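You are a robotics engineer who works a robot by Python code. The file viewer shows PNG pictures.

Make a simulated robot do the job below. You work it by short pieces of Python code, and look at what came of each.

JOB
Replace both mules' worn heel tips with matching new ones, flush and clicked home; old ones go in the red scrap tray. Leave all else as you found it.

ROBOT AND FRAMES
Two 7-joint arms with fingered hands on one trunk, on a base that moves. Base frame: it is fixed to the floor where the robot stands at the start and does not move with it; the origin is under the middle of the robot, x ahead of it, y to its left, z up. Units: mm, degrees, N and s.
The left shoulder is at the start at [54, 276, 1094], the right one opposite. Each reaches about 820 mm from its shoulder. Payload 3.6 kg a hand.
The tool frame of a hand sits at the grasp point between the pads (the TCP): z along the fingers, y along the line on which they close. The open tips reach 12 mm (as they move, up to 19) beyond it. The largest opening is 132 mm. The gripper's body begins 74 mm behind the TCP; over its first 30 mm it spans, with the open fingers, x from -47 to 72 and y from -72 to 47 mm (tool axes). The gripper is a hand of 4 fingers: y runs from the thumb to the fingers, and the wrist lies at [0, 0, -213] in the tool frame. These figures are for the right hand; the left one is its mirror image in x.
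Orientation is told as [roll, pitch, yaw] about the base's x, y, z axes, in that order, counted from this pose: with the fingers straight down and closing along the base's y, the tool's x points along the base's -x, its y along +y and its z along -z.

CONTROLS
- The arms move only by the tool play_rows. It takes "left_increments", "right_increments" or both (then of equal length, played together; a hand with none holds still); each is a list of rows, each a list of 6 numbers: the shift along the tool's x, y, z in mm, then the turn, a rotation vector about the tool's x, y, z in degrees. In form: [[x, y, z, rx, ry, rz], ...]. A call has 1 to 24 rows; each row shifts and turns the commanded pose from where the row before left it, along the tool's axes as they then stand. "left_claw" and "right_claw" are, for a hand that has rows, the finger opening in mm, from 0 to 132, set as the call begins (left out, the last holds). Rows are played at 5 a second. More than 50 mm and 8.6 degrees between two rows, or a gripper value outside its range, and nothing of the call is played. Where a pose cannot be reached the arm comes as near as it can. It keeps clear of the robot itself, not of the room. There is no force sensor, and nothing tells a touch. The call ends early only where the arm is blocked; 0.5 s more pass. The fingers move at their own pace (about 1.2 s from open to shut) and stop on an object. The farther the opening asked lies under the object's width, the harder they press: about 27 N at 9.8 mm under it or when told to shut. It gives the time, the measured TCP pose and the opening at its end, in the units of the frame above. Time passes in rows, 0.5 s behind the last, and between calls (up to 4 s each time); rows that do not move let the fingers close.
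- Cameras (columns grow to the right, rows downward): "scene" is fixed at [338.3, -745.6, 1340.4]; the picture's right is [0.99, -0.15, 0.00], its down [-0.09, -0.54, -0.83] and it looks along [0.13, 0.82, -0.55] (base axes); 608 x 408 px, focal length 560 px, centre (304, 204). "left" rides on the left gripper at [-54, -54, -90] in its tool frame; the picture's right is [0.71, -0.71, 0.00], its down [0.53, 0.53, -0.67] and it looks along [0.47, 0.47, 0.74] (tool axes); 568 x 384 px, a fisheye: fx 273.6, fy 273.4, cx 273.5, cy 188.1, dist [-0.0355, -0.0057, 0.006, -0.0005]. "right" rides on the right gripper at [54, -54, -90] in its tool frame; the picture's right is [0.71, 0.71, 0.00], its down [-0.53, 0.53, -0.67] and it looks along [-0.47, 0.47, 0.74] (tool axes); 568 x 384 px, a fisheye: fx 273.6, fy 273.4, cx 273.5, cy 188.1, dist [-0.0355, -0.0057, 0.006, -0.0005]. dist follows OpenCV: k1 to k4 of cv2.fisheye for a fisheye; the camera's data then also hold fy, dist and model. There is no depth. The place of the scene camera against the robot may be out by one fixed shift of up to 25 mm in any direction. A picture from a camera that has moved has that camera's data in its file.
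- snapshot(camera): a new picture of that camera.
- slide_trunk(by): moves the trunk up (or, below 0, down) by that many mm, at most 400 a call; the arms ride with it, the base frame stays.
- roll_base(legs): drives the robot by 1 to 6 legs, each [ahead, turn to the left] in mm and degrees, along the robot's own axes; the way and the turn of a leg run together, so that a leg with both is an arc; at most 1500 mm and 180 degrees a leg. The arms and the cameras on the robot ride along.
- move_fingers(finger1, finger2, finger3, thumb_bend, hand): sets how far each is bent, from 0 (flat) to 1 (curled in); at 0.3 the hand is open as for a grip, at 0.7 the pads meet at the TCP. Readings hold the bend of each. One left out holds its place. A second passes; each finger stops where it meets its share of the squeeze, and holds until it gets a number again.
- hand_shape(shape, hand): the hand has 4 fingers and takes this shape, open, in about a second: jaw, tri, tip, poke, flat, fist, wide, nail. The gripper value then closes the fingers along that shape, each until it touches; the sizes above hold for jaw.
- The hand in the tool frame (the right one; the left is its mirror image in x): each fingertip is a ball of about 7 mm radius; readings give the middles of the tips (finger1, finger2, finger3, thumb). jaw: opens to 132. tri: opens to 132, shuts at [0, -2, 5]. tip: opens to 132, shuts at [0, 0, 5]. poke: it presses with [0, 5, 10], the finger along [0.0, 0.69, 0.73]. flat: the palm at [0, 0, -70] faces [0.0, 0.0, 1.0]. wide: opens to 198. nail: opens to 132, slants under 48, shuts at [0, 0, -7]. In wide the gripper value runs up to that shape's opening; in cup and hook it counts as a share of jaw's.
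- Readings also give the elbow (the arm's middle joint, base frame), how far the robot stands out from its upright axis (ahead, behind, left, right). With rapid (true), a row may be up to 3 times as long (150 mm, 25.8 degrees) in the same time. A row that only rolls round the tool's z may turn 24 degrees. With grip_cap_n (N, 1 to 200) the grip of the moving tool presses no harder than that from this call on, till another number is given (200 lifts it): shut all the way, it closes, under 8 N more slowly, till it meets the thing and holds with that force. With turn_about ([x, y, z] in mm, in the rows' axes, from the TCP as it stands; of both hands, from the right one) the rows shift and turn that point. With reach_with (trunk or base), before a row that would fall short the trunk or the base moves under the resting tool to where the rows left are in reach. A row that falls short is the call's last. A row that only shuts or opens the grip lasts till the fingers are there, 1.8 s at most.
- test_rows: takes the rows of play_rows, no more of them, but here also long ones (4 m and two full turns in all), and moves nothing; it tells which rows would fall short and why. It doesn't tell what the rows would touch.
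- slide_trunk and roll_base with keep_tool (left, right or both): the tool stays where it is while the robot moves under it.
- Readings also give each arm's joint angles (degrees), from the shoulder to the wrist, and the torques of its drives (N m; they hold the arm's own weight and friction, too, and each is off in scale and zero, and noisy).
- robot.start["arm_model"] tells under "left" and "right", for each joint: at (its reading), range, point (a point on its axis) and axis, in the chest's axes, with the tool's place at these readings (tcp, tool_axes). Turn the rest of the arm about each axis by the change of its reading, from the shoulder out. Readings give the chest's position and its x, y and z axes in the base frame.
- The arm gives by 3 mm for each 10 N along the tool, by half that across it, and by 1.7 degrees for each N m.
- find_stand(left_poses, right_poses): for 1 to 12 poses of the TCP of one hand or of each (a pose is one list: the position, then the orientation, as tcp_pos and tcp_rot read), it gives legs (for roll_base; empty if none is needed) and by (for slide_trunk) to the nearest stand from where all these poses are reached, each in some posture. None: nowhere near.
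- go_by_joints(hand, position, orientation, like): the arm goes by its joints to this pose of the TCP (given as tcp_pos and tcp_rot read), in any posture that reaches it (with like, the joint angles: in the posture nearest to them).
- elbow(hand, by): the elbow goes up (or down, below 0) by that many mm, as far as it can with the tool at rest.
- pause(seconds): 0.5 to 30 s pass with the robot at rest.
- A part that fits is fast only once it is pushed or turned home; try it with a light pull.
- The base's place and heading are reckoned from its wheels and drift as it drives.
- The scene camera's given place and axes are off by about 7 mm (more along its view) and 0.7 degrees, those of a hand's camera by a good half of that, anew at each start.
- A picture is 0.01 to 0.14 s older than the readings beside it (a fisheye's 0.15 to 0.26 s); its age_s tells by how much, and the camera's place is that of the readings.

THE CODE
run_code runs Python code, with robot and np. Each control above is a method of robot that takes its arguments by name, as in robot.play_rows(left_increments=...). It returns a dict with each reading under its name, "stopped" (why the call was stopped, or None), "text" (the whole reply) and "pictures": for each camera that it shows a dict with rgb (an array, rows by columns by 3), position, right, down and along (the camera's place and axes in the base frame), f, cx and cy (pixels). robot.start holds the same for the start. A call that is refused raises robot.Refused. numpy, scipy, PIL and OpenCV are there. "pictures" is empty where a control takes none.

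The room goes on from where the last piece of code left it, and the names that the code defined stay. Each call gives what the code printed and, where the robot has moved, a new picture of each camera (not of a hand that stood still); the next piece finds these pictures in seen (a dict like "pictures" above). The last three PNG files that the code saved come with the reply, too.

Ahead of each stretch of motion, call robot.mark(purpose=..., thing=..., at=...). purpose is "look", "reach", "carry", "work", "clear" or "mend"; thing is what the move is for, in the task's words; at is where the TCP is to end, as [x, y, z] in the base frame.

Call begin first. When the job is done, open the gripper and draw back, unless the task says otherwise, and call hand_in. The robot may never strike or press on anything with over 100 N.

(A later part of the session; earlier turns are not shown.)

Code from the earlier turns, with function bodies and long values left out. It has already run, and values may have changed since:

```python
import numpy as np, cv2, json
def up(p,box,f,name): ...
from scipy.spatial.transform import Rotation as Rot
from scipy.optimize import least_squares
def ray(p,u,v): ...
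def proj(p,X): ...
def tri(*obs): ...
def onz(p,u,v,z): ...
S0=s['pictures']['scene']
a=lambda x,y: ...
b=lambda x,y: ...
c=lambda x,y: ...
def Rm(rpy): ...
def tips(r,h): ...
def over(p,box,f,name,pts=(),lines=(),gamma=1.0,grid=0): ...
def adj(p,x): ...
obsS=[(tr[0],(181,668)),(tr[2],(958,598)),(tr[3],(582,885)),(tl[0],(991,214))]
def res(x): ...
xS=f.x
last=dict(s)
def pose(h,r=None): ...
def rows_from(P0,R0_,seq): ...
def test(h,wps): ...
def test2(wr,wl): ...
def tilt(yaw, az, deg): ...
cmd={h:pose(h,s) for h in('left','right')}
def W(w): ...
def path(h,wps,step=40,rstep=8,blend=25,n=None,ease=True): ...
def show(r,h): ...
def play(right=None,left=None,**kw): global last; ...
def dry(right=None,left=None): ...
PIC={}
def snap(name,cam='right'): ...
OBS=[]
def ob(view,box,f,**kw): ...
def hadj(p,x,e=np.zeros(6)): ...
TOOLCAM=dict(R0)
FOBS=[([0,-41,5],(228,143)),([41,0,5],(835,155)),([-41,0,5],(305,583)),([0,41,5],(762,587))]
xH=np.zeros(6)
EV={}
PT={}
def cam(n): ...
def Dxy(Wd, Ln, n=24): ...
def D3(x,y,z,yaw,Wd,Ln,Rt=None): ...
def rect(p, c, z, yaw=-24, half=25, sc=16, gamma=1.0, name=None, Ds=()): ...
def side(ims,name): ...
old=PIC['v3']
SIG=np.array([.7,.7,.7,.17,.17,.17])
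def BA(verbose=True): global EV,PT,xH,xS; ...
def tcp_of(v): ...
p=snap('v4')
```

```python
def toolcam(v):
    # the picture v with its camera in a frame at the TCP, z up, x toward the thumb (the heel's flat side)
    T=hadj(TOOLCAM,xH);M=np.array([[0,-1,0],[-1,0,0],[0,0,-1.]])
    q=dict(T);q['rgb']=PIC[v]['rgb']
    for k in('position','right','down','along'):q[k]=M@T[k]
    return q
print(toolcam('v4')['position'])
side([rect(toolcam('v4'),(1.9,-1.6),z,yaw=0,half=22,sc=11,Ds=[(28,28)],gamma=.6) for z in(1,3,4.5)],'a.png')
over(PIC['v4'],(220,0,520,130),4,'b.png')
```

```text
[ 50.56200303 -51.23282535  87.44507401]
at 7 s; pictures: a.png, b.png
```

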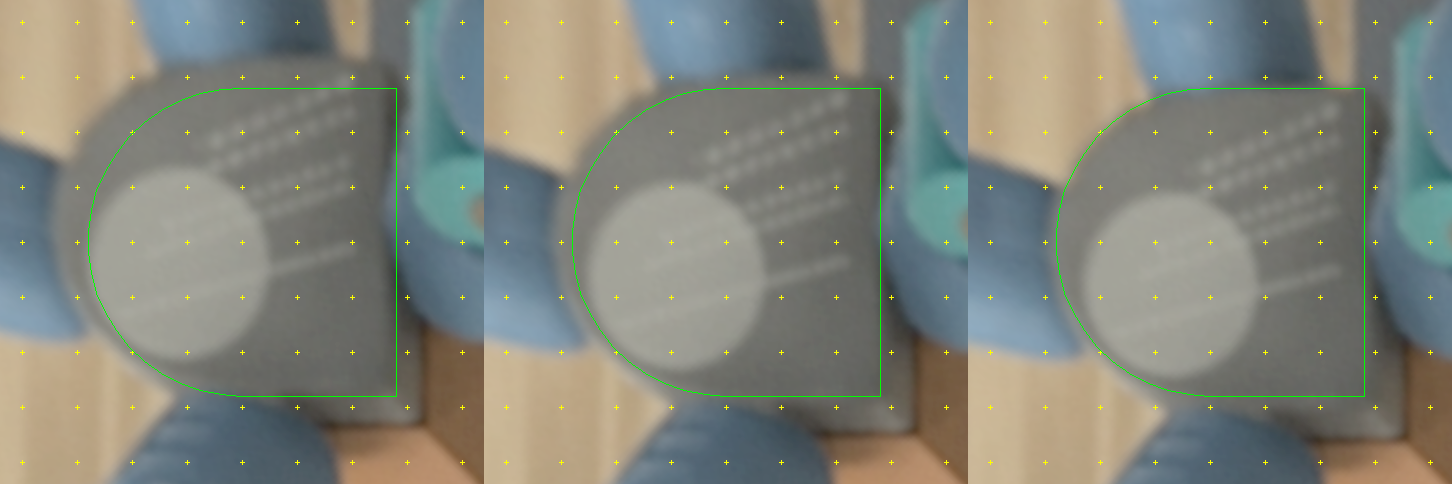

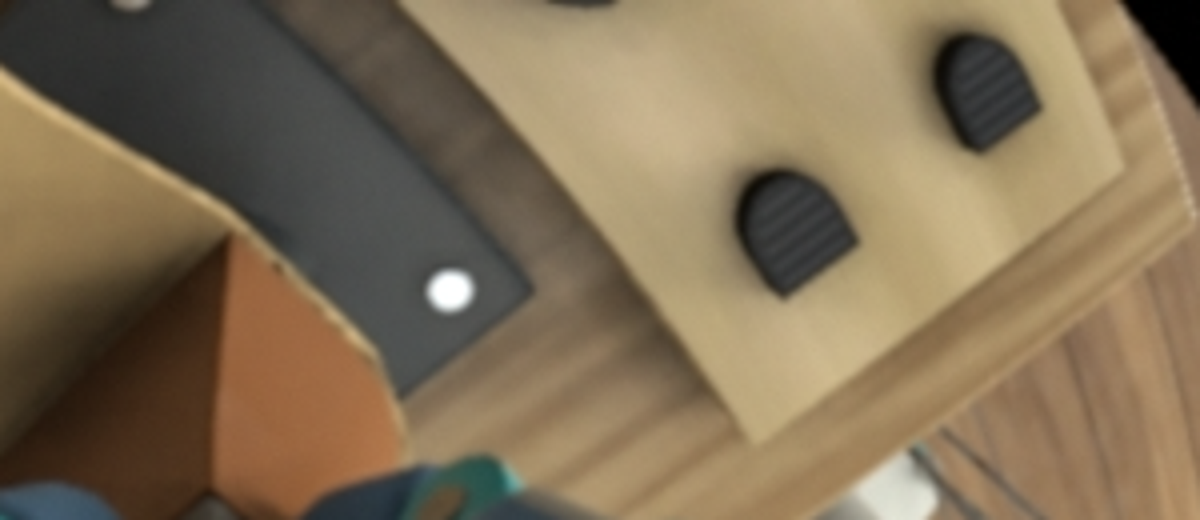

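```python
T=toolcam('v4')
ls=[np.array([[16.4,0,z] for z in(-8,-3.6,4.5)]),np.array([[0,-16,z] for z in(-8,-4,4.5)])]
over(T,(230,100,320,200),11,'a.png',[[16.4,0,-3.6],[0,-16,-4],[21.4,0,-3.6],[0,-21,-4]],[D3(1.9,-1.6,4.5,0,29,29),D3(1.9,-1.6,-2.5,0,29,29)],gamma=.5)
```

```text
at 7 s; pictures: a.png
```

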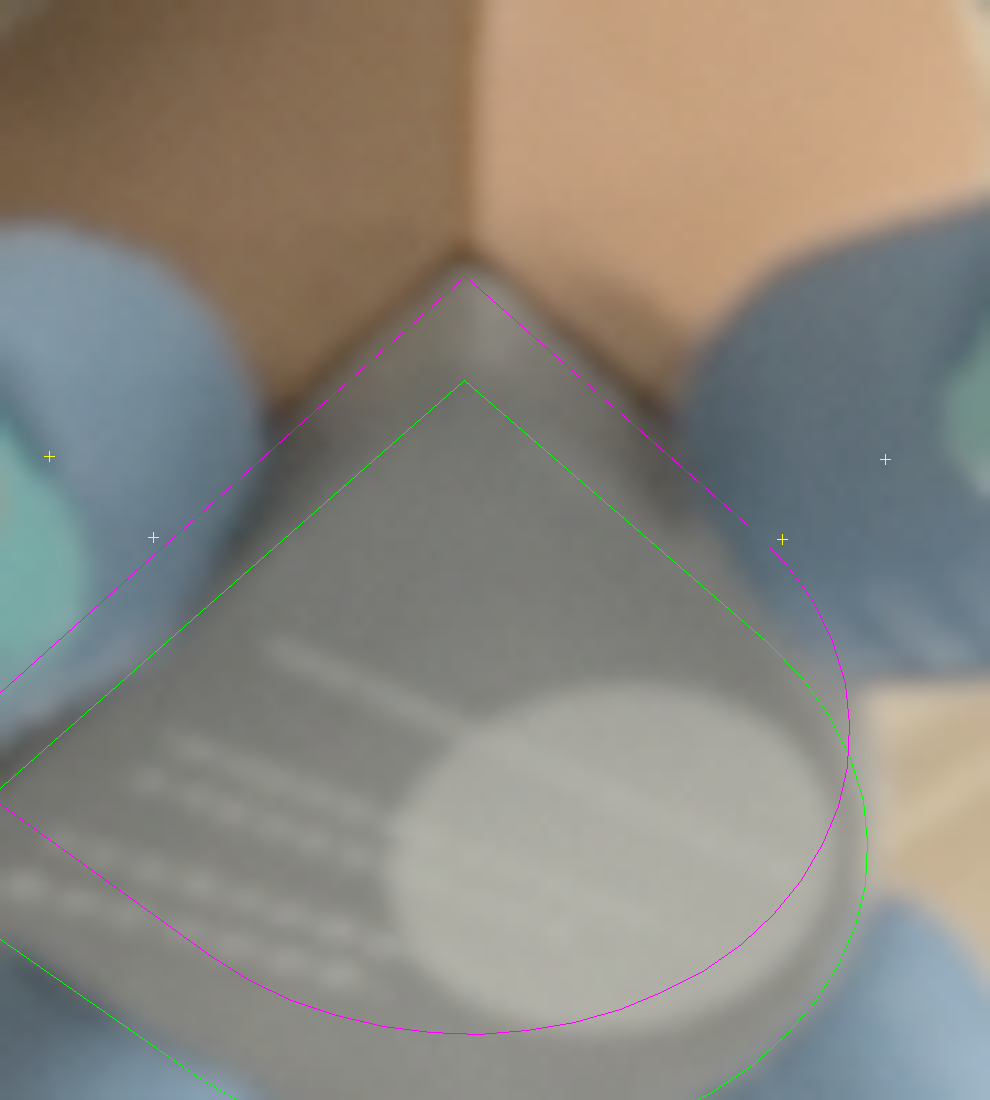

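```python
robot.mark(purpose='work',thing="near mule's worn heel tip",at=[492.8,-127.7,917])
r=play(right=path('right',[[492.8,-127.7,917,0,0,66]],n=6,ease=False))
p=snap('v5');ps=snap('S5','scene')
over(cam('v5'),(170,60,380,260),5,'a.png',gamma=.7)
side([over(S0,(290,170,500,300),3,None),over(ps,(290,170,500,300),3,None)],'b.png')
```

```text
t 9.0 stopped None
right pos [491.9, -127.9, 919.7] rot [0.3, -0.1, 66.1] open 32.5 cmd [ 492.8 -127.7  917. ]
  tips [[20.1, 0.5, 4.0], [0.6, 17.6, 3.0], [-17.8, 0.2, 2.9], [0.1, -21.4, 3.6]] bend [0.62, 0.64, 0.64, 0.6]
  q [86.3, 41.3, -64.1, 90.4, -89.1, 97.1, 90.4] tq [11.29, 5.51, 5.54, -0.56, -0.22, -0.11, -0.07] elbow [351.7, -382.2, 1096.8]
at 9 s; pictures: scene, right, a.png, b.png
```

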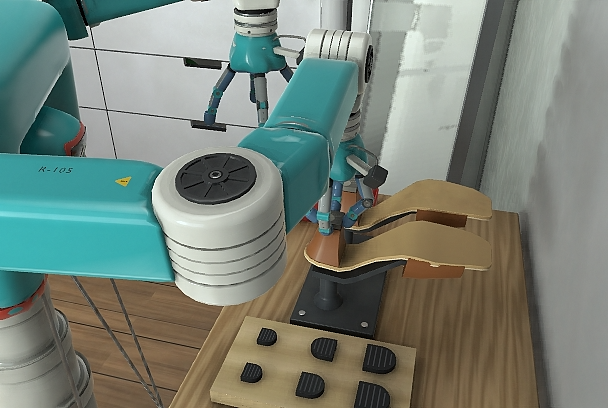

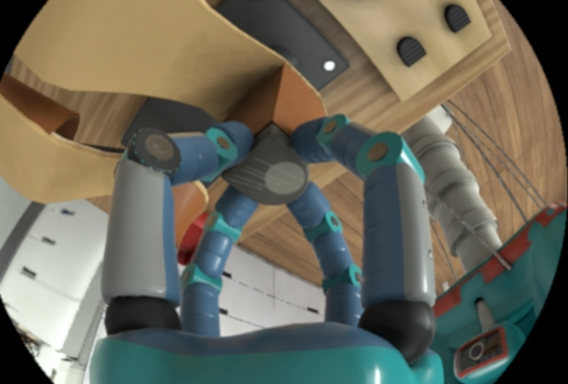

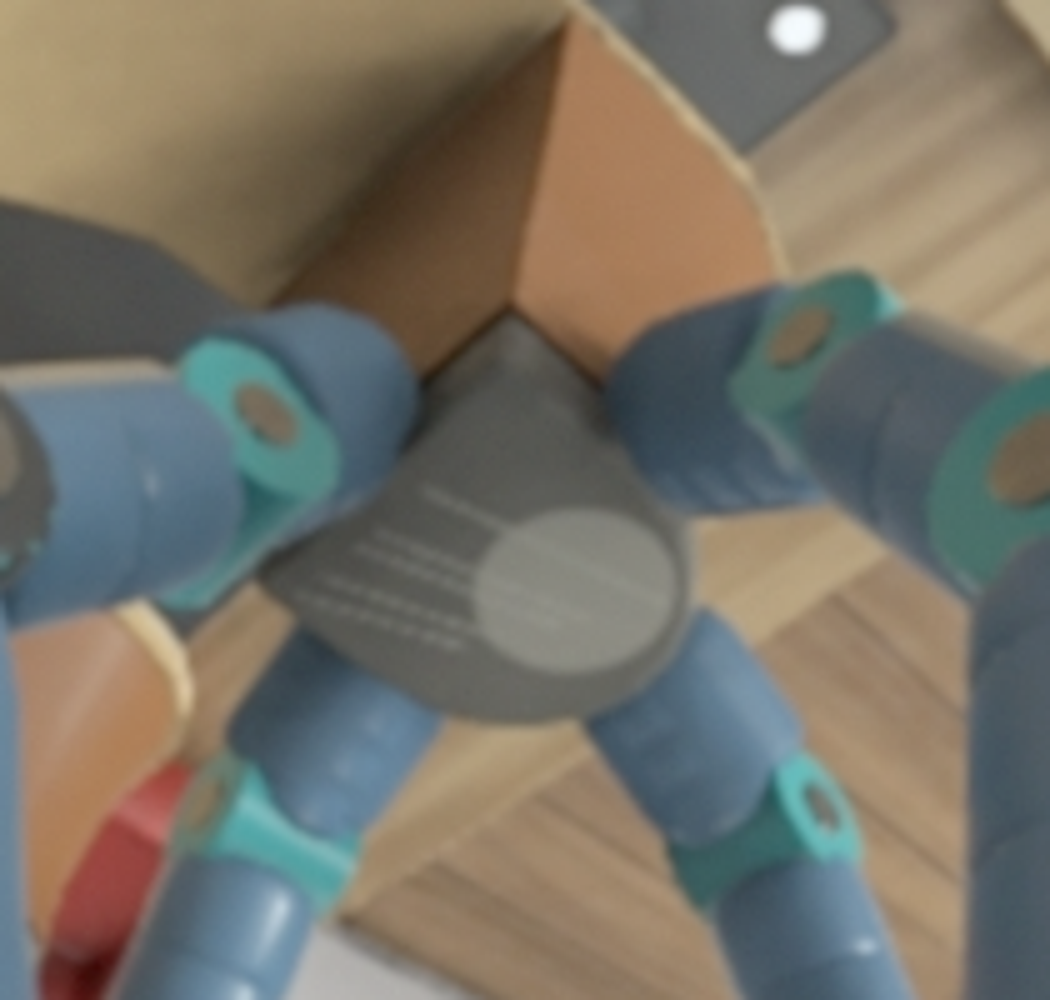

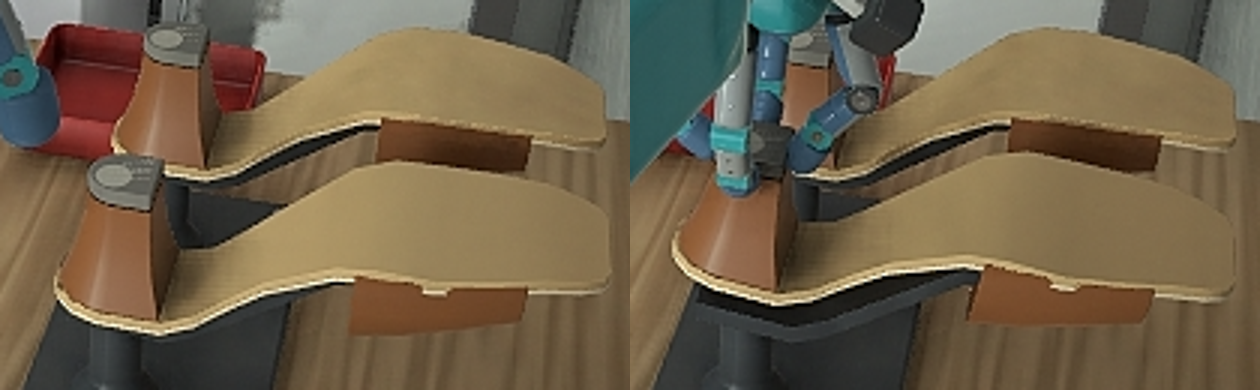

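```python
robot.mark(purpose='mend',thing="near mule",at=[492.8,-127.7,901])
r=play(right=path('right',[[492.8,-127.7,900.5,0,0,66]],n=5))
p=snap('v6');ps=snap('S6','scene')
side([over(PIC['v4'],(170,30,380,260),3,None,gamma=.7),over(p,(170,30,380,260),3,None,gamma=.7)],'a.png')
side([over(S0,(290,170,500,300),3,None),over(ps,(290,170,500,300),3,None)],'b.png')
```

```text
t 10.5 stopped None
right pos [492.5, -128.0, 902.3] rot [-0.1, -0.2, 66.0] open 33.0 cmd [ 492.8 -127.7  900.5]
  tips [[20.1, 0.5, 4.0], [0.6, 17.6, 3.0], [-17.8, 0.2, 2.9], [0.0, -20.0, 3.9]] bend [0.63, 0.64, 0.64, 0.6]
  q [84.9, 41.2, -65.0, 91.2, -90.8, 95.6, 90.6] tq [10.81, 4.98, 5.22, -0.47, -0.21, -0.15, -0.07] elbow [350.4, -378.9, 1090.8]
at 10 s; pictures: scene, right, a.png, b.png
```

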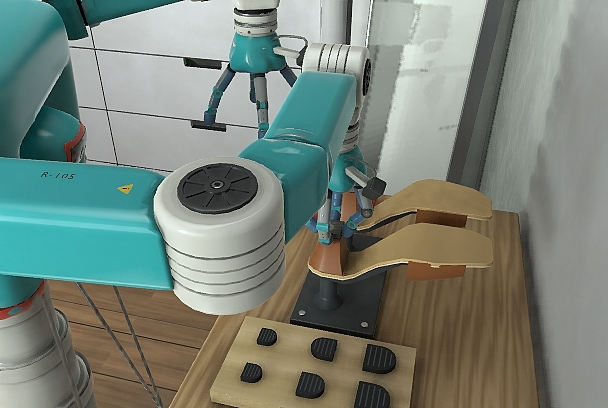

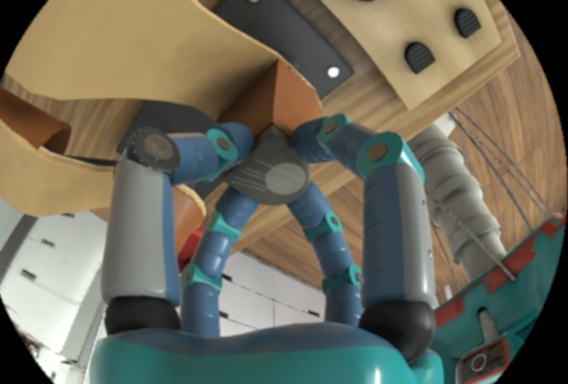

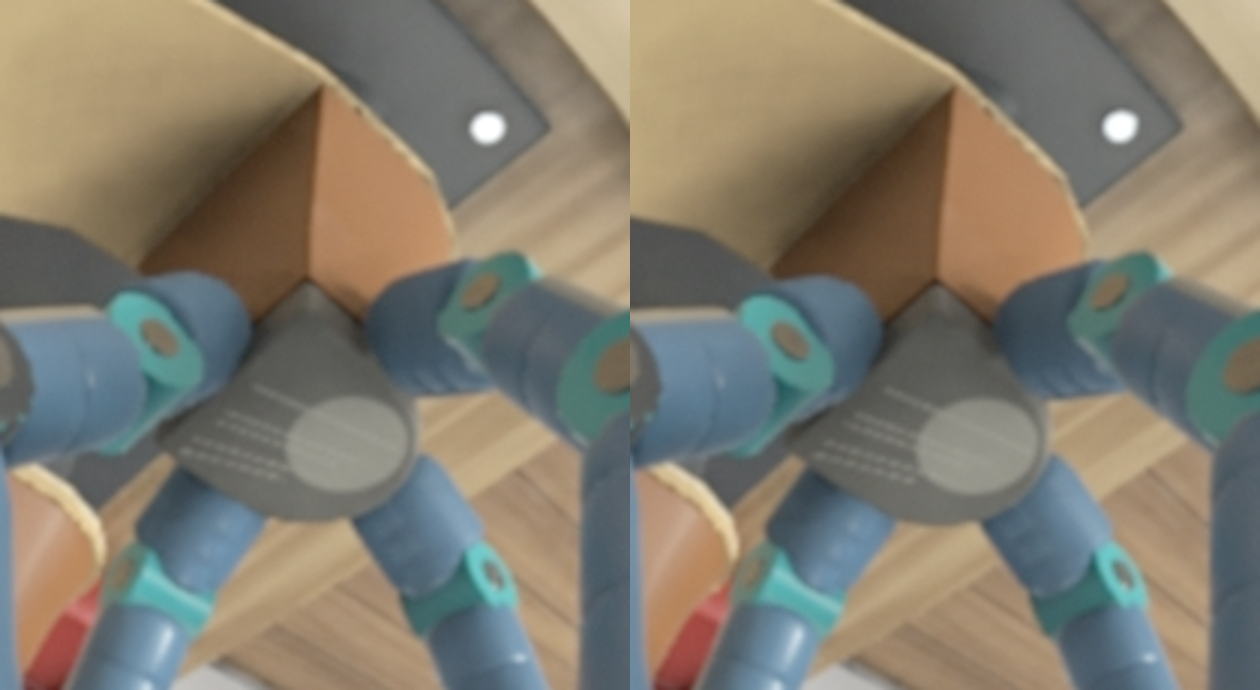

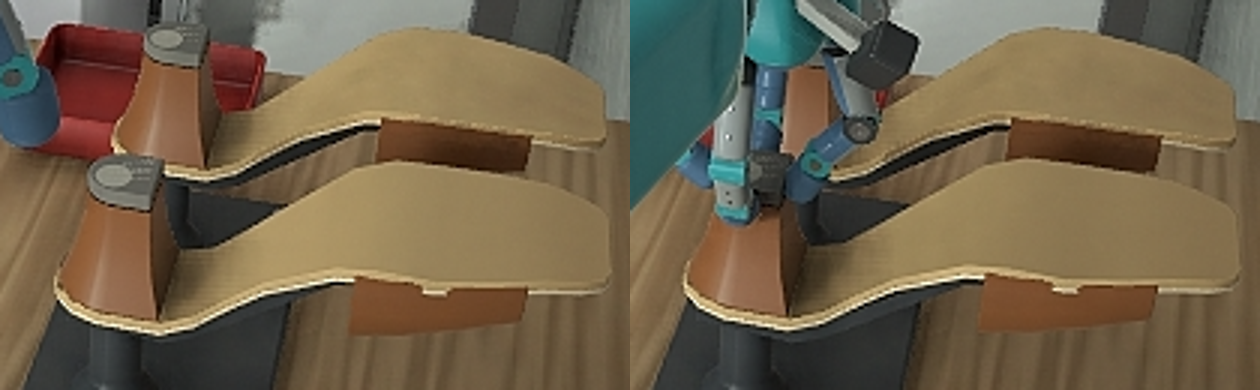

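```python
HN=np.array([493.3,-129.3,0]);YS=-24.
eu=np.array([np.cos(np.radians(YS)),np.sin(np.radians(YS)),0]);ev=np.array([-eu[1],eu[0],0]);ez=np.array([0,0,1.])
def uvz(X): X=np.array(X)-HN;return np.array([X@eu,X@ev,X[2]]).round(1)
def XYZ(u,v,z): return HN+u*eu+v*ev+z*ez
Sx=cam('S')
A=lambda x,y:(Sx,280+x/5-.5,160+y/5-.5)
print('breast base',uvz(tri(A(315,583),(cam('v2'),190+462/6-.5,50+15/6-.5),(cam('v1'),150+400/8-.5,110+172/8-.5))[0]))
print('notch',uvz(tri(A(775,537),(cam('v1'),72,106),(cam('v0'),180+170/4,50+730/4))[0]))
print('strap',uvz(tri(A(643,512),(cam('v1'),122,118))[0]))
print('toe',uvz(tri(A(1066,520),(cam('v1'),29,111),(cam('v0'),180+82/4,50+775/4))[0]))
print('far spot',uvz(PT['spotF']))
over(cam('v2'),(0,0,320,220),4,'a.png')
over(cam('v0'),(190,185,340,295),8,'b.png')
over(Sx,(300,205,500,290),6,'c.png')
```

```text
breast base [ 21.7 -25.2 842.5]
notch [139.6 -39.2 897. ]
strap [101.6 -22.2 875.1]
toe [209.5  -7.2 888.3]
far spot [ -5.1 120.4 902.2]
at 10 s; pictures: a.png, b.png, c.png
```

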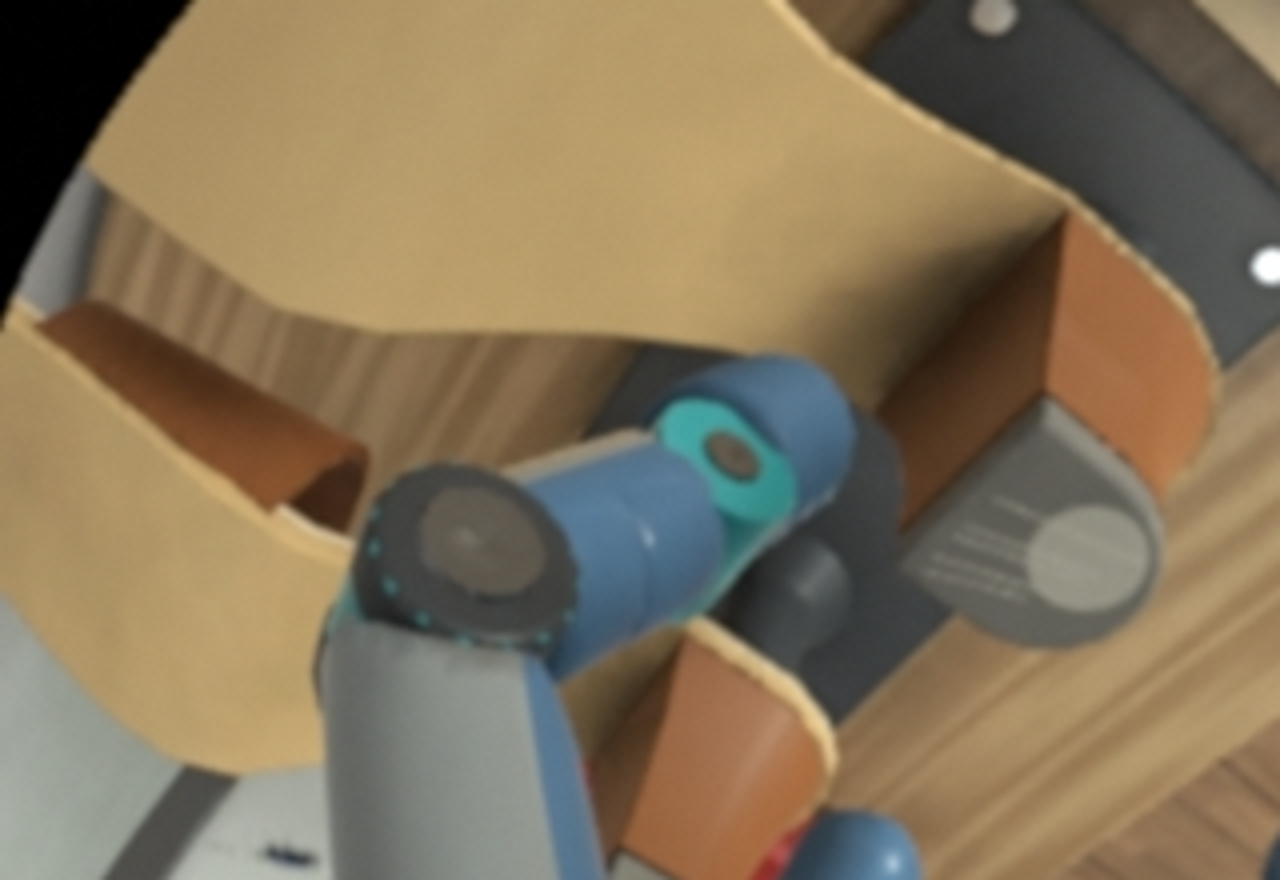

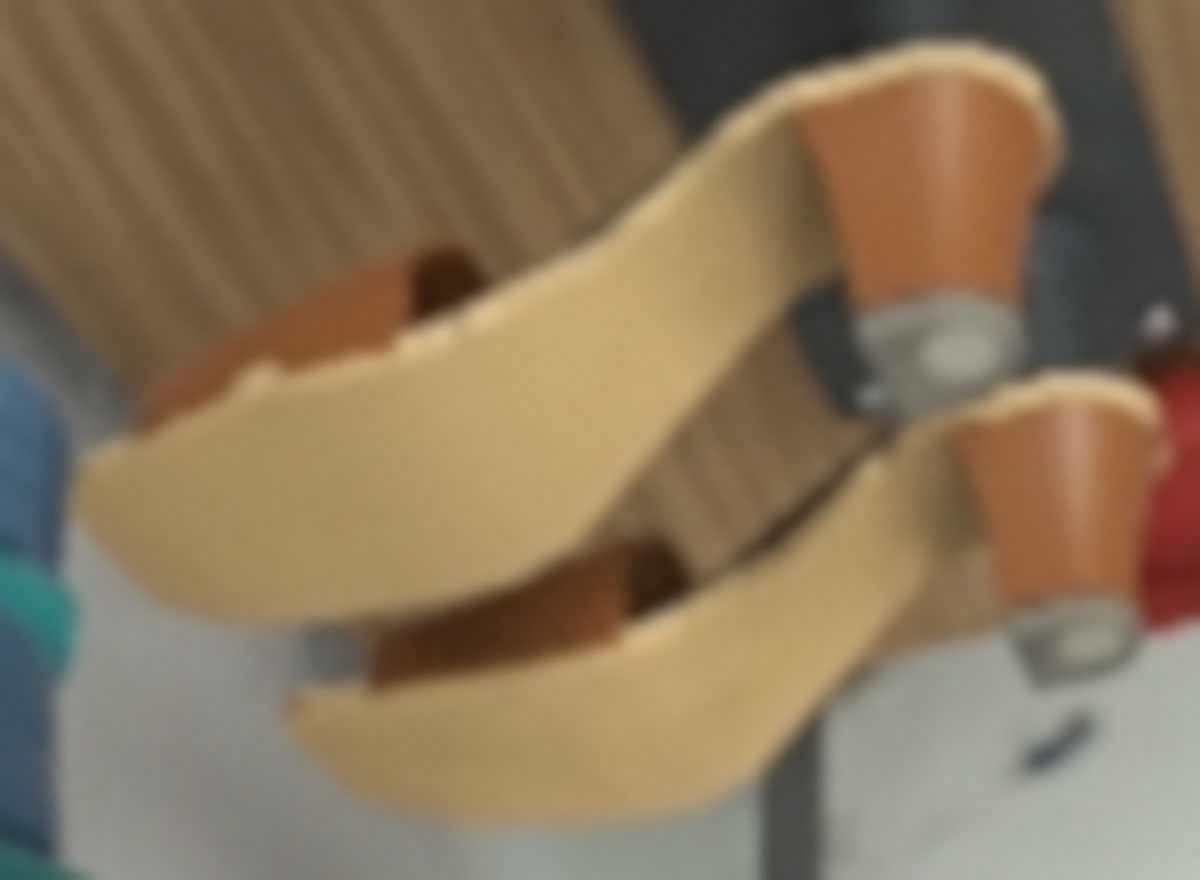

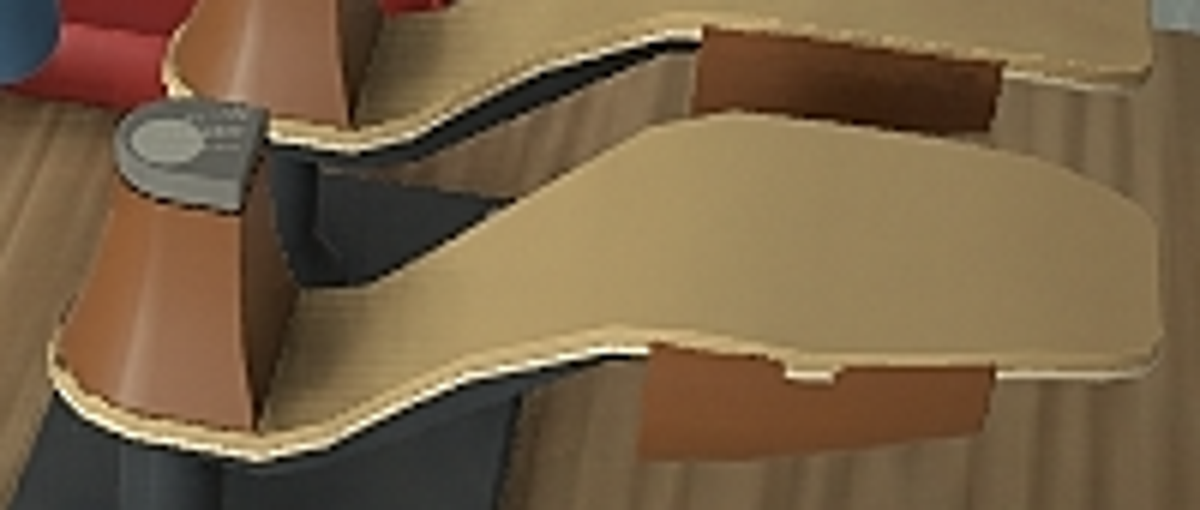

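```python
def poly(box,f,P): 
    P=np.array(P,float)/f+np.array(box)-.5;t=np.linspace(0,len(P)-1,200)
    return np.c_[np.interp(t,range(len(P)),P[:,0]),np.interp(t,range(len(P)),P[:,1])]
def edge3(pa,A_,pb,B_):
    for q in A_:
        best=min(((sum(tri((pa,*q),(pb,*w))[1]),tuple(w)) for w in B_))
        print(uvz(tri((pa,*q),(pb,*best[1]))[0]),round(best[0],1))
f6=lambda P:np.array(P)/6+[299.5,204.5]
print('far edge')
edge3(Sx,f6([(370,287),(440,248),(510,203),(580,167),(650,128),(730,113),(850,124),(1030,157)]),cam('v2'),poly((0,0),4,[(760,357),(620,335),(500,333),(375,333),(275,305),(180,240),(92,172)]))
print('near edge')
edge3(Sx,f6([(330,422),(400,395),(470,370),(540,347),(610,328),(700,335),(800,350)]),cam('v0'),poly((190,185),8,[(800,105),(720,140),(610,240),(470,305),(400,345),(280,378),(140,435),(85,470)]))
def frame(z,y):
    z=np.array(z,float);z/=np.linalg.norm(z);y=np.array(y,float);y-=z*(y@z);y/=np.linalg.norm(y)
    return np.c_[np.cross(y,z),y,z]
def lean(t,sgn=1):  # pinch across the shoe, fingers leaning toward the toe by t
    return frame(-ez*np.cos(np.radians(t))+eu*np.sin(np.radians(t)),sgn*ev)
for t in(10,15,20,25):
  for sg in(1,-1):
    R=lean(t,sg);print(t,sg,end=' ')
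    P0,R0_=cmd['left']
    rl=rows_from(P0,R0_,[(XYZ(-20,0,950),R),(XYZ(0,0,905),R),(XYZ(0,0,935),R)])
    rr=rows_from(*cmd['right'],[(XYZ(0,0,950),cmd['right'][1]),(XYZ(80,-100,950),frame(-ez+ev*.7,-eu)),(XYZ(80,-100,950),frame(-ez+ev*.7,-eu))])
    print(robot.test_rows(left_increments=[[0.]*6]*3+rl,right_increments=rr+[[0.]*6]*3)['text'][:260])
```

```text
far edge
[ 42.1  30.3 845.3] 7.0
[ 54.5  28.4 860.8] 0.0
[ 69.3  29.3 876. ] 0.2
[ 83.9  35.4 884.8] 0.2
[ 98.4  40.1 895.3] 0.2
[115.6  43.3 900.5] 0.2
[142.1  44.  901.8] 0.2
[182.3  59.1 887.2] 5.0
near edge
[ 39.2 -28.  850.6] 0.2
[ 54.  -26.4 860.6] 0.4
[ 68.9 -27.9 871.9] 0.2
[ 84.2 -44.4 894.4] 0.0
[ 98.1 -50.6 907.1] 0.0
[116.2 -54.9 912.4] 0.0
[136.3 -45.3 905.2] 0.2
10 1 every row is in reach
left fingertips at the last pose, as now bent (base frame): [[559.0, -159.0, 945.0], [523.0, -63.0, 932.0], [427.0, -100.0, 920.0], [463.0, -196.0, 932.0]]
right fingertips at the last pose, as now bent (base frame): [[519.0, -266.0, 937.
10 -1 every row is in reach
left fingertips at the last pose, as now bent (base frame): [[427.0, -100.0, 920.0], [463.0, -196.0, 932.0], [559.0, -159.0, 945.0], [523.0, -63.0, 932.0]]
right fingertips at the last pose, as now bent (base frame): [[519.0, -266.0, 937.
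15 1 every row is in reach
left fingertips at the last pose, as now bent (base frame): [[558.0, -158.0, 951.0], [523.0, -63.0, 932.0], [429.0, -101.0, 914.0], [464.0, -196.0, 932.0]]
right fingertips at the last pose, as now bent (base frame): [[519.0, -266.0, 937.
15 -1 every row is in reach
left fingertips at the last pose, as now bent (base frame): [[429.0, -101.0, 914.0], [464.0, -196.0, 932.0], [558.0, -158.0, 951.0], [523.0, -63.0, 932.0]]
right fingertips at the last pose, as now bent (base frame): [[519.0, -266.0, 937.
20 1 every row is in reach
left fingertips at the last pose, as now bent (base frame): [[556.0, -158.0, 958.0], [523.0, -63.0, 933.0], [431.0, -102.0, 908.0], [464.0, -197.0, 933.0]]
right fingertips at the last pose, as now bent (base frame): [[519.0, -266.0, 937.
20 -1 every row is in reach
left fingertips at the last pose, as now bent (base frame): [[431.0, -102.0, 908.0], [464.0, -197.0, 933.0], [556.0, -158.0, 957.0], [523.0, -63.0, 933.0]]
right fingertips at the last pose, as now bent (base frame): [[519.0, -266.0, 937.
25 1 every row is in reach
left fingertips at the last pose, as now bent (base frame): [[555.0, -157.0, 964.0], [524.0, -63.0, 933.0], [434.0, -103.0, 902.0], [464.0, -197.0, 933.0]]
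right fingertips at the last pose, as now bent (base frame): [[519.0, -266.0, 937.
25 -1 every row is in reach
left fingertips at the last pose, as now bent (base frame): [[434.0, -103.0, 902.0], [464.0, -197.0, 933.0], [555.0, -157.0, 964.0], [524.0, -63.0, 933.0]]
right fingertips at the last pose, as now bent (base frame): [[519.0, -266.0, 937.
at 10 s; pictures: scene
```

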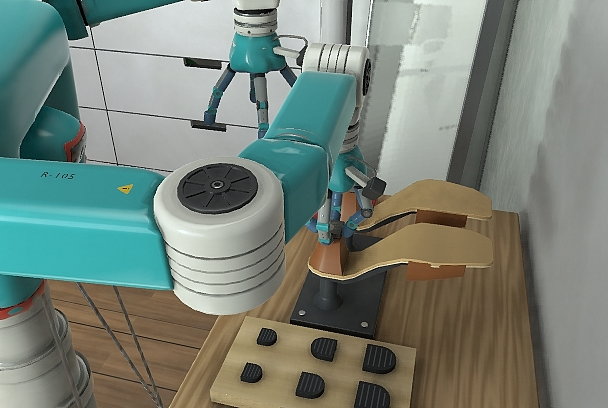

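```python
Tc=hadj(TOOLCAM,xH)
def onplane(p,u,v,n,d):
    o,r=ray(p,u,v);n=np.array(n,float);return (o+r*(d-o@n)/(r@n)).round(1)
for nm,k,d_ in(('132',(115,136),(130,74)),('70',(116,136),(183,113)),('48',(140,145),(208,132)),('30',(157,149),(223,142))):
    print(nm,'knuckle',onplane(Tc,*k,[1,0,0],9),'distal',onplane(Tc,*d_,[1,0,0],7))
print('base',onplane(Tc,140,315,[1,0,0],5))
# how small a lean will do for the left hand at grip height
for az in(0,-19,-45):
  for t in(3,5,7):
    d=eu*np.cos(np.radians(az))+ev*np.sin(np.radians(az))
    R=frame(-ez*np.cos(np.radians(t))+d*np.sin(np.radians(t)),ev)
    rl=rows_from(*cmd['left'],[(XYZ(-20,0,950),lean(15)),(XYZ(0,0,905),R),(XYZ(0,0,930),R)])
    rr=rows_from(*cmd['right'],[(XYZ(0,0,950),cmd['right'][1]),(XYZ(80,-100,950),frame(-ez+ev*.7,-eu)),(XYZ(80,-100,950),frame(-ez+ev*.7,-eu))])
    print(az,t,robot.test_rows(left_increments=[[0.]*6]*3+rl,right_increments=rr+[[0.]*6]*3)['text'][:110].split('\n')[0])
```

```text
132 knuckle [  9.  -56.8 -42.3] distal [  7.  -66.9 -14.7]
70 knuckle [  9.  -56.6 -42.2] distal [  7.  -45.5 -14.4]
48 knuckle [  9.  -50.7 -39.9] distal [  7.  -35.4 -14.4]
30 knuckle [  9.  -46.7 -37.6] distal [  7.  -29.3 -13.8]
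base [  5.  -36.9 -73.2]
0 3 left hand would fall short: row 5, 6 (row 5: the arm would meet the robot's body; short by 17.0 mm and 4.0 deg
0 5 left hand would fall short: row 5, 6 (row 5: the arm would meet the robot's body; short by 14.0 mm and 3.0 deg
0 7 left hand would fall short: row 5, 6 (row 5: the arm would meet the robot's body; short by 8.0 mm and 1.0 degr
-19 3 left hand would fall short: row 5, 6 (row 5: the arm would meet the robot's body; short by 17.0 mm and 4.0 deg
-19 5 left hand would fall short: row 5, 6 (row 5: the arm would meet the robot's body; short by 9.0 mm and 2.0 degr
-19 7 left hand would fall short: row 6 (row 6: the arm would meet the robot's body; short by 20.0 mm and 0.0 degree
-45 3 left hand would fall short: row 5, 6 (row 5: the arm would meet the robot's body; short by 15.0 mm and 4.0 deg
-45 5 left hand would fall short: row 5, 6 (row 5: the arm would meet the robot's body; short by 9.0 mm and 2.0 degr
-45 7 left hand would fall short: row 6 (row 6: the arm would meet the robot's body; short by 18.0 mm and 0.0 degree
at 10 s; pictures: scene
```

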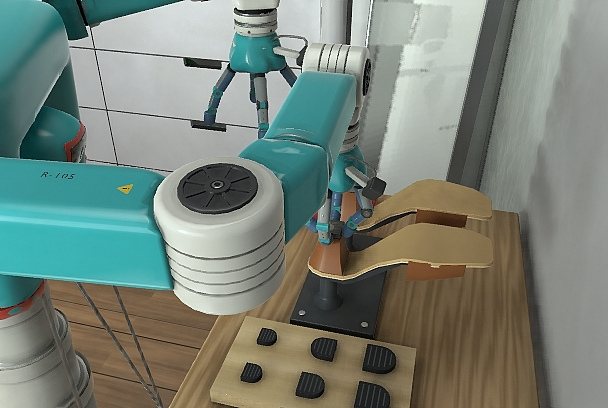

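```python
def hand_sph(h,op):
    op=np.broadcast_to(op,4);Sp=[]
    for d,o in zip(([1,0],[0,1],[-1,0],[0,-1]),op):
        rk=np.interp(o,[0,26,48,70,132],[39,46.7,50.7,56.6,57]);rd=np.interp(o,[0,26,48,70,132],[18,29.3,35.4,45.5,67])
        J=np.array([[37,-73,11],[rk,-40,11.5],[rd,-14,9.5],[o/2+7,5,7]])
        for i in range(3):
            for t in np.linspace(0,1,5):
                r,z,q=J[i]*(1-t)+J[i+1]*t;Sp.append([d[0]*r,d[1]*r,z,q])
    for z in(-92,-110):
        for a_ in np.radians(range(0,360,45)):Sp.append([28*np.cos(a_),28*np.sin(a_),z,20])
    for z in range(-140,-270,-25):Sp.append([0,0,z,42])
    Sp+=[[59,-59,-98,22],[40,-40,-110,12]]
    Sp=np.array(Sp,float)
    if h=='left':Sp[:,0]*=-1
    return Sp
def world(h,op,P,R):
    Sp=hand_sph(h,op).copy();Sp[:,:3]=Sp[:,:3]@R.T+P;return Sp
def gap(A_,B_):
    D=np.linalg.norm(A_[:,None,:3]-B_[None,:,:3],axis=2)-A_[:,None,3]-B_[None,:,3];i=np.unravel_index(D.argmin(),D.shape)
    return round(float(D.min()),1),int(i[0])
solez=lambda u:np.interp(u,[-30,22,40,54,69,84,98,116,142,210],[843,843,849,861,874,885,895,900,901,895])
solew=lambda u:np.interp(u,[-30,-15,0,22,54,69,98,140,180,210],[5,24,29,28,27,29,40,44,35,8])
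def shoe(v0,yaw=0,tip=True):
    Q=[]
    for u in np.arange(-28,210,3.):
        for v in np.linspace(-solew(u),solew(u),21):Q.append([u,v,solez(u)])
    for z in np.arange(843,906 if tip else 898,3.):
        w=np.interp(z,[843,870,897],[52,37,29]);q=Dxy(w,np.interp(z,[843,870,897],[48,35,29]),12)
        for i in range(len(q)-1):
            for t in np.linspace(0,1,8 if i in(0,1,len(q)-2) else 1,endpoint=False):Q.append([*(q[i]*(1-t)+q[i+1]*t),z])
    Q=np.array(Q)@Rot.from_euler('z',yaw,degrees=True).as_matrix().T
    return np.c_[[XYZ(u,v+v0,z) for u,v,z in Q],np.zeros(len(Q))]
SN=shoe(0);SF=shoe(123,3)
def Rpress(tv,tu): return frame(-ez+ev*np.tan(np.radians(tv))-eu*np.tan(np.radians(tu)),-eu)
for tl in(25,35):
  for sg in(1,-1):
    RL=lean(tl,sg);PL=XYZ(0,0,901.5)-5*RL[:,2]
    for u0,tv,tu in((85,30,0),(85,30,-10),(95,25,0),(75,35,0)):
        RP=Rpress(tv,tu);PP=XYZ(u0,0,solez(u0)+14)-5*RP[:,2]
        Rw=world('right',0,PP,RP);Lw=world('left',56,PL,RL);Lu=world('left',56,PL+25*ez,RL)
        print(tl,sg,(u0,tv,tu),'hands',gap(Lw,Rw),gap(Lu,Rw),'R-shoe',gap(Rw,SN),'L-shoe',gap(Lw,SN),'L-far',gap(Lw,SF))
```

```text
25 1 (85, 30, 0) hands (7.7, 8) (8.3, 14) R-shoe (0.5, 59) L-shoe (9.3, 44) L-far (58.4, 21)
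25 1 (85, 30, -10) hands (-9.2, 82) (-8.6, 82) R-shoe (1.3, 59) L-shoe (9.3, 44) L-far (58.4, 21)
25 1 (95, 25, 0) hands (11.8, 7) (12.6, 13) R-shoe (2.5, 14) L-shoe (9.3, 44) L-far (58.4, 21)
25 1 (75, 35, 0) hands (5.8, 12) (10.3, 14) R-shoe (0.2, 59) L-shoe (9.3, 44) L-far (58.4, 21)
25 -1 (85, 30, 0) hands (7.7, 38) (8.3, 44) R-shoe (0.5, 59) L-shoe (9.3, 14) L-far (58.4, 51)
25 -1 (85, 30, -10) hands (2.0, 39) (3.9, 44) R-shoe (1.3, 59) L-shoe (9.3, 14) L-far (58.4, 51)
25 -1 (95, 25, 0) hands (11.8, 37) (12.6, 43) R-shoe (2.5, 14) L-shoe (9.3, 14) L-far (58.4, 51)
25 -1 (75, 35, 0) hands (5.8, 42) (10.3, 44) R-shoe (0.2, 59) L-shoe (9.3, 14) L-far (58.4, 51)
35 1 (85, 30, 0) hands (12.0, 11) (11.0, 14) R-shoe (0.5, 59) L-shoe (5.8, 44) L-far (58.2, 21)
35 1 (85, 30, -10) hands (4.7, 12) (7.5, 14) R-shoe (1.3, 59) L-shoe (5.8, 44) L-far (58.2, 21)
35 1 (95, 25, 0) hands (19.0, 8) (14.8, 14) R-shoe (2.5, 14) L-shoe (5.8, 44) L-far (58.2, 21)
35 1 (75, 35, 0) hands (7.5, 14) (13.4, 14) R-shoe (0.2, 59) L-shoe (5.8, 44) L-far (58.2, 21)
35 -1 (85, 30, 0) hands (12.0, 41) (11.0, 44) R-shoe (0.5, 59) L-shoe (5.8, 14) L-far (58.2, 51)
35 -1 (85, 30, -10) hands (4.7, 42) (7.5, 44) R-shoe (1.3, 59) L-shoe (5.8, 14) L-far (58.2, 51)
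35 -1 (95, 25, 0) hands (19.0, 38) (14.8, 44) R-shoe (2.5, 14) L-shoe (5.8, 14) L-far (58.2, 51)
35 -1 (75, 35, 0) hands (7.5, 44) (13.4, 44) R-shoe (0.2, 59) L-shoe (5.8, 14) L-far (58.2, 51)
at 10 s; pictures: none, as the robot has not moved
```

```python
RP=Rpress(30,4);RL=lean(35,1)
def press_pose(u0,v0,dz): return [*(XYZ(u0,v0,solez(u0)+14+dz)-5*RP[:,2]),RP]
def left_pose(u,v,z,R=None):
    R=RL if R is None else R
    return [*(XYZ(u,v,z)-5*R[:,2]),R]
s1=[cmd['right']]+path('right',[[493,-128,915,0,0,66],[499,-131,932,0,0,66]],n=3,ease=False,blend=5)
keep=dict(cmd);cmd['right']=s1[-1]
s2=path('right',[press_pose(62,-3,52),press_pose(90,0,22),press_pose(90,0,4)],step=24,blend=14)
sl=path('left',[left_pose(-48,60,975,lean(25)),left_pose(-22,0,935)],step=30,blend=30)
n=max(len(s2),len(sl))+3
sl=[cmd['left']]*(n-len(sl))+sl;s2=s2+[s2[-1]]*(n-len(s2))
for (Pr,Rr),(Pl,Rl) in zip(s2,sl):
    Rw=world('right',20,Pr,Rr);Lw=world('left',70,Pl,Rl);print(gap(Rw,Lw),gap(Rw,SN),gap(Lw,SN),gap(Lw,SF))
cmd.update(keep)
print(len(s2),dry(right=s1+s2,left=[cmd['left']]*len(s1)+sl))
```

```text
(75.5, 76) (16.8, 14) (159.9, 59) (119.9, 14)
(96.9, 71) (19.6, 14) (159.9, 59) (119.9, 14)
(118.5, 71) (23.6, 29) (159.9, 59) (119.9, 14)
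(127.8, 63) (32.3, 29) (148.6, 59) (110.5, 14)
(125.0, 63) (27.8, 59) (126.7, 59) (96.5, 14)
(121.9, 71) (10.2, 14) (106.1, 59) (89.4, 14)
(110.6, 19) (0.8, 14) (87.6, 59) (86.2, 29)
(88.5, 19) (0.8, 14) (70.1, 59) (72.0, 29)
(63.0, 19) (0.8, 14) (52.7, 59) (64.1, 29)
(37.3, 19) (0.8, 14) (40.7, 59) (65.1, 29)
(25.5, 19) (0.8, 14) (35.8, 44) (69.5, 29)
11 True
at 10 s; pictures: scene
```

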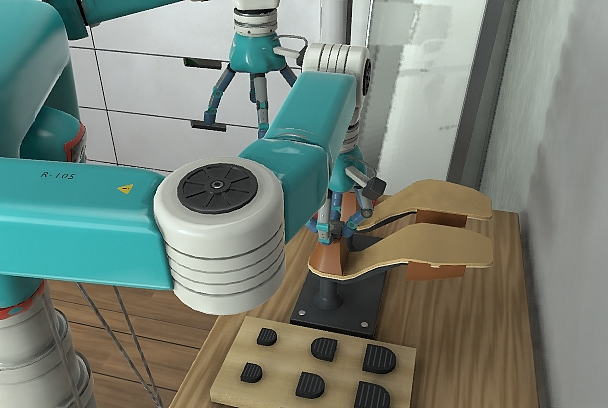

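```python
robot.mark(purpose='clear',thing="near mule's worn heel tip",at=list(map(float,s1[-1][0])))
r=play(right=s1,right_claw=46)
s2=path('right',[press_pose(62,-3,52),press_pose(90,0,22),press_pose(90,0,6)],step=24,blend=14)
s2+=[W(press_pose(90,0,d)) for d in np.linspace(6,-5,len(sl)-len(s2)+1)[1:]]
robot.mark(purpose='reach',thing="near mule, to hold it on its last",at=list(map(float,s2[-1][0])))
r=play(right=s2,left=sl,right_claw=6,left_claw=56)
pl=snap('L1','left');pr=snap('v7')
over(pl,(150,40,400,270),4,'a.png',tips(last,'left'),[D3(*HN[:2],905.5,-24,29,29),D3(*HN[:2],897.5,-24,29,29)])
```

```text
t 12.6 stopped None
right pos [497.6, -131.8, 933.7] rot [0.0, -0.2, 66.1] open 46.5 cmd [ 499. -131.  932.]
  tips [[29.8, 0.4, 5.0], [0.3, 29.7, 4.4], [-28.9, -0.3, 5.0], [0.2, -29.0, 5.3]] bend [0.56, 0.57, 0.57, 0.56]
  q [87.7, 41.8, -63.4, 89.0, -88.4, 98.3, 89.1] tq [10.85, 5.6, 5.1, -0.51, 0.02, 0.0, -0.01] elbow [350.5, -377.2, 1106.0]
t 15.8 stopped None
right pos [572.6, -165.9, 907.4] rot [3.4, -30.2, 66.3] open 6.0 cmd [ 574.8 -168.3  902.6]
  tips [[9.0, -0.1, 4.9], [0.6, 8.8, 4.7], [-10.8, -0.2, 5.6], [-0.5, -7.3, 3.3]] bend [0.69, 0.69, 0.68, 0.68]
  q [70.9, 50.4, -51.1, 83.0, -85.1, 74.0, 65.7] tq [7.99, 7.33, 3.07, -0.68, -0.98, 0.02, 0.02] elbow [313.0, -446.5, 1047.5]
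left pos [470.1, -119.5, 941.2] rot [0.3, -34.7, -24.2] open 55.3 cmd [ 470.6 -119.2  939.1]
  tips [[-35.8, -0.1, 3.9], [0.0, 34.2, 5.5], [35.6, -0.1, 4.8], [-0.1, -34.4, 5.2]] bend [0.53, 0.53, 0.53, 0.53]
  q [100.1, 15.0, -74.3, 91.3, -118.4, 78.5, -13.8] tq [11.37, 4.17, 5.8, -0.72, -0.43, -0.1, -0.08] elbow [360.4, 218.0, 1124.1]
at 16 s; pictures: scene, right, left, a.png
```

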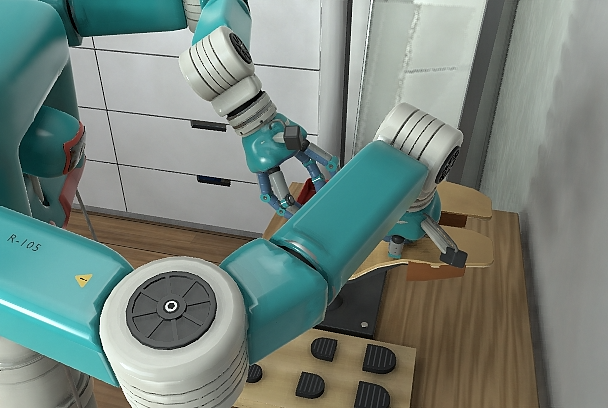

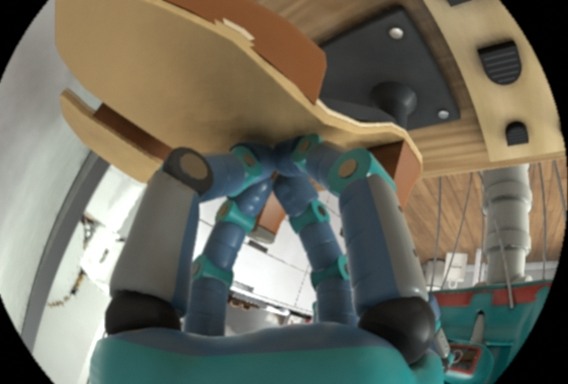

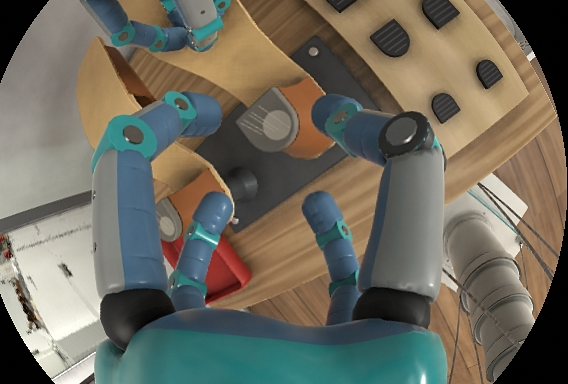

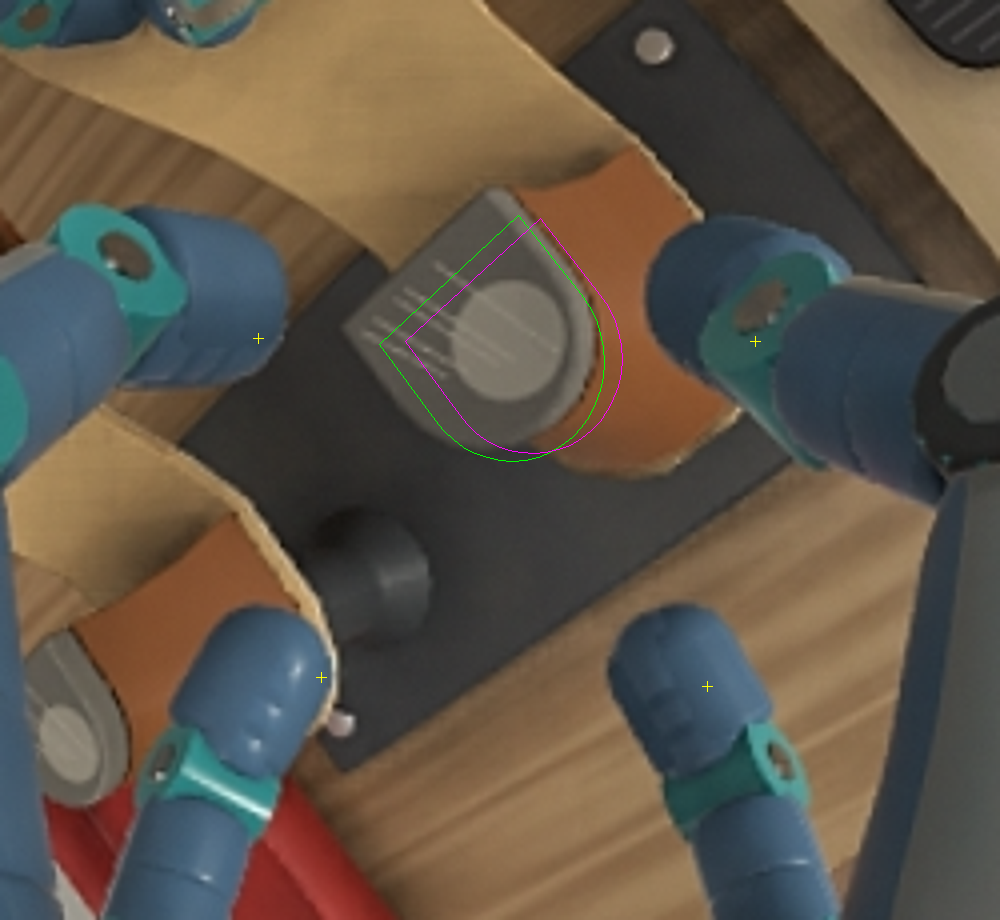

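```python
over(pl,(300,0,550,150),5,'a.png',list(PT.values()))
over(pl,(230,70,320,170),10,'b.png')
over(pr,(330,0,568,180),4,'c.png',list(PT.values()))
```

```text
at 16 s; pictures: a.png, b.png, c.png
```

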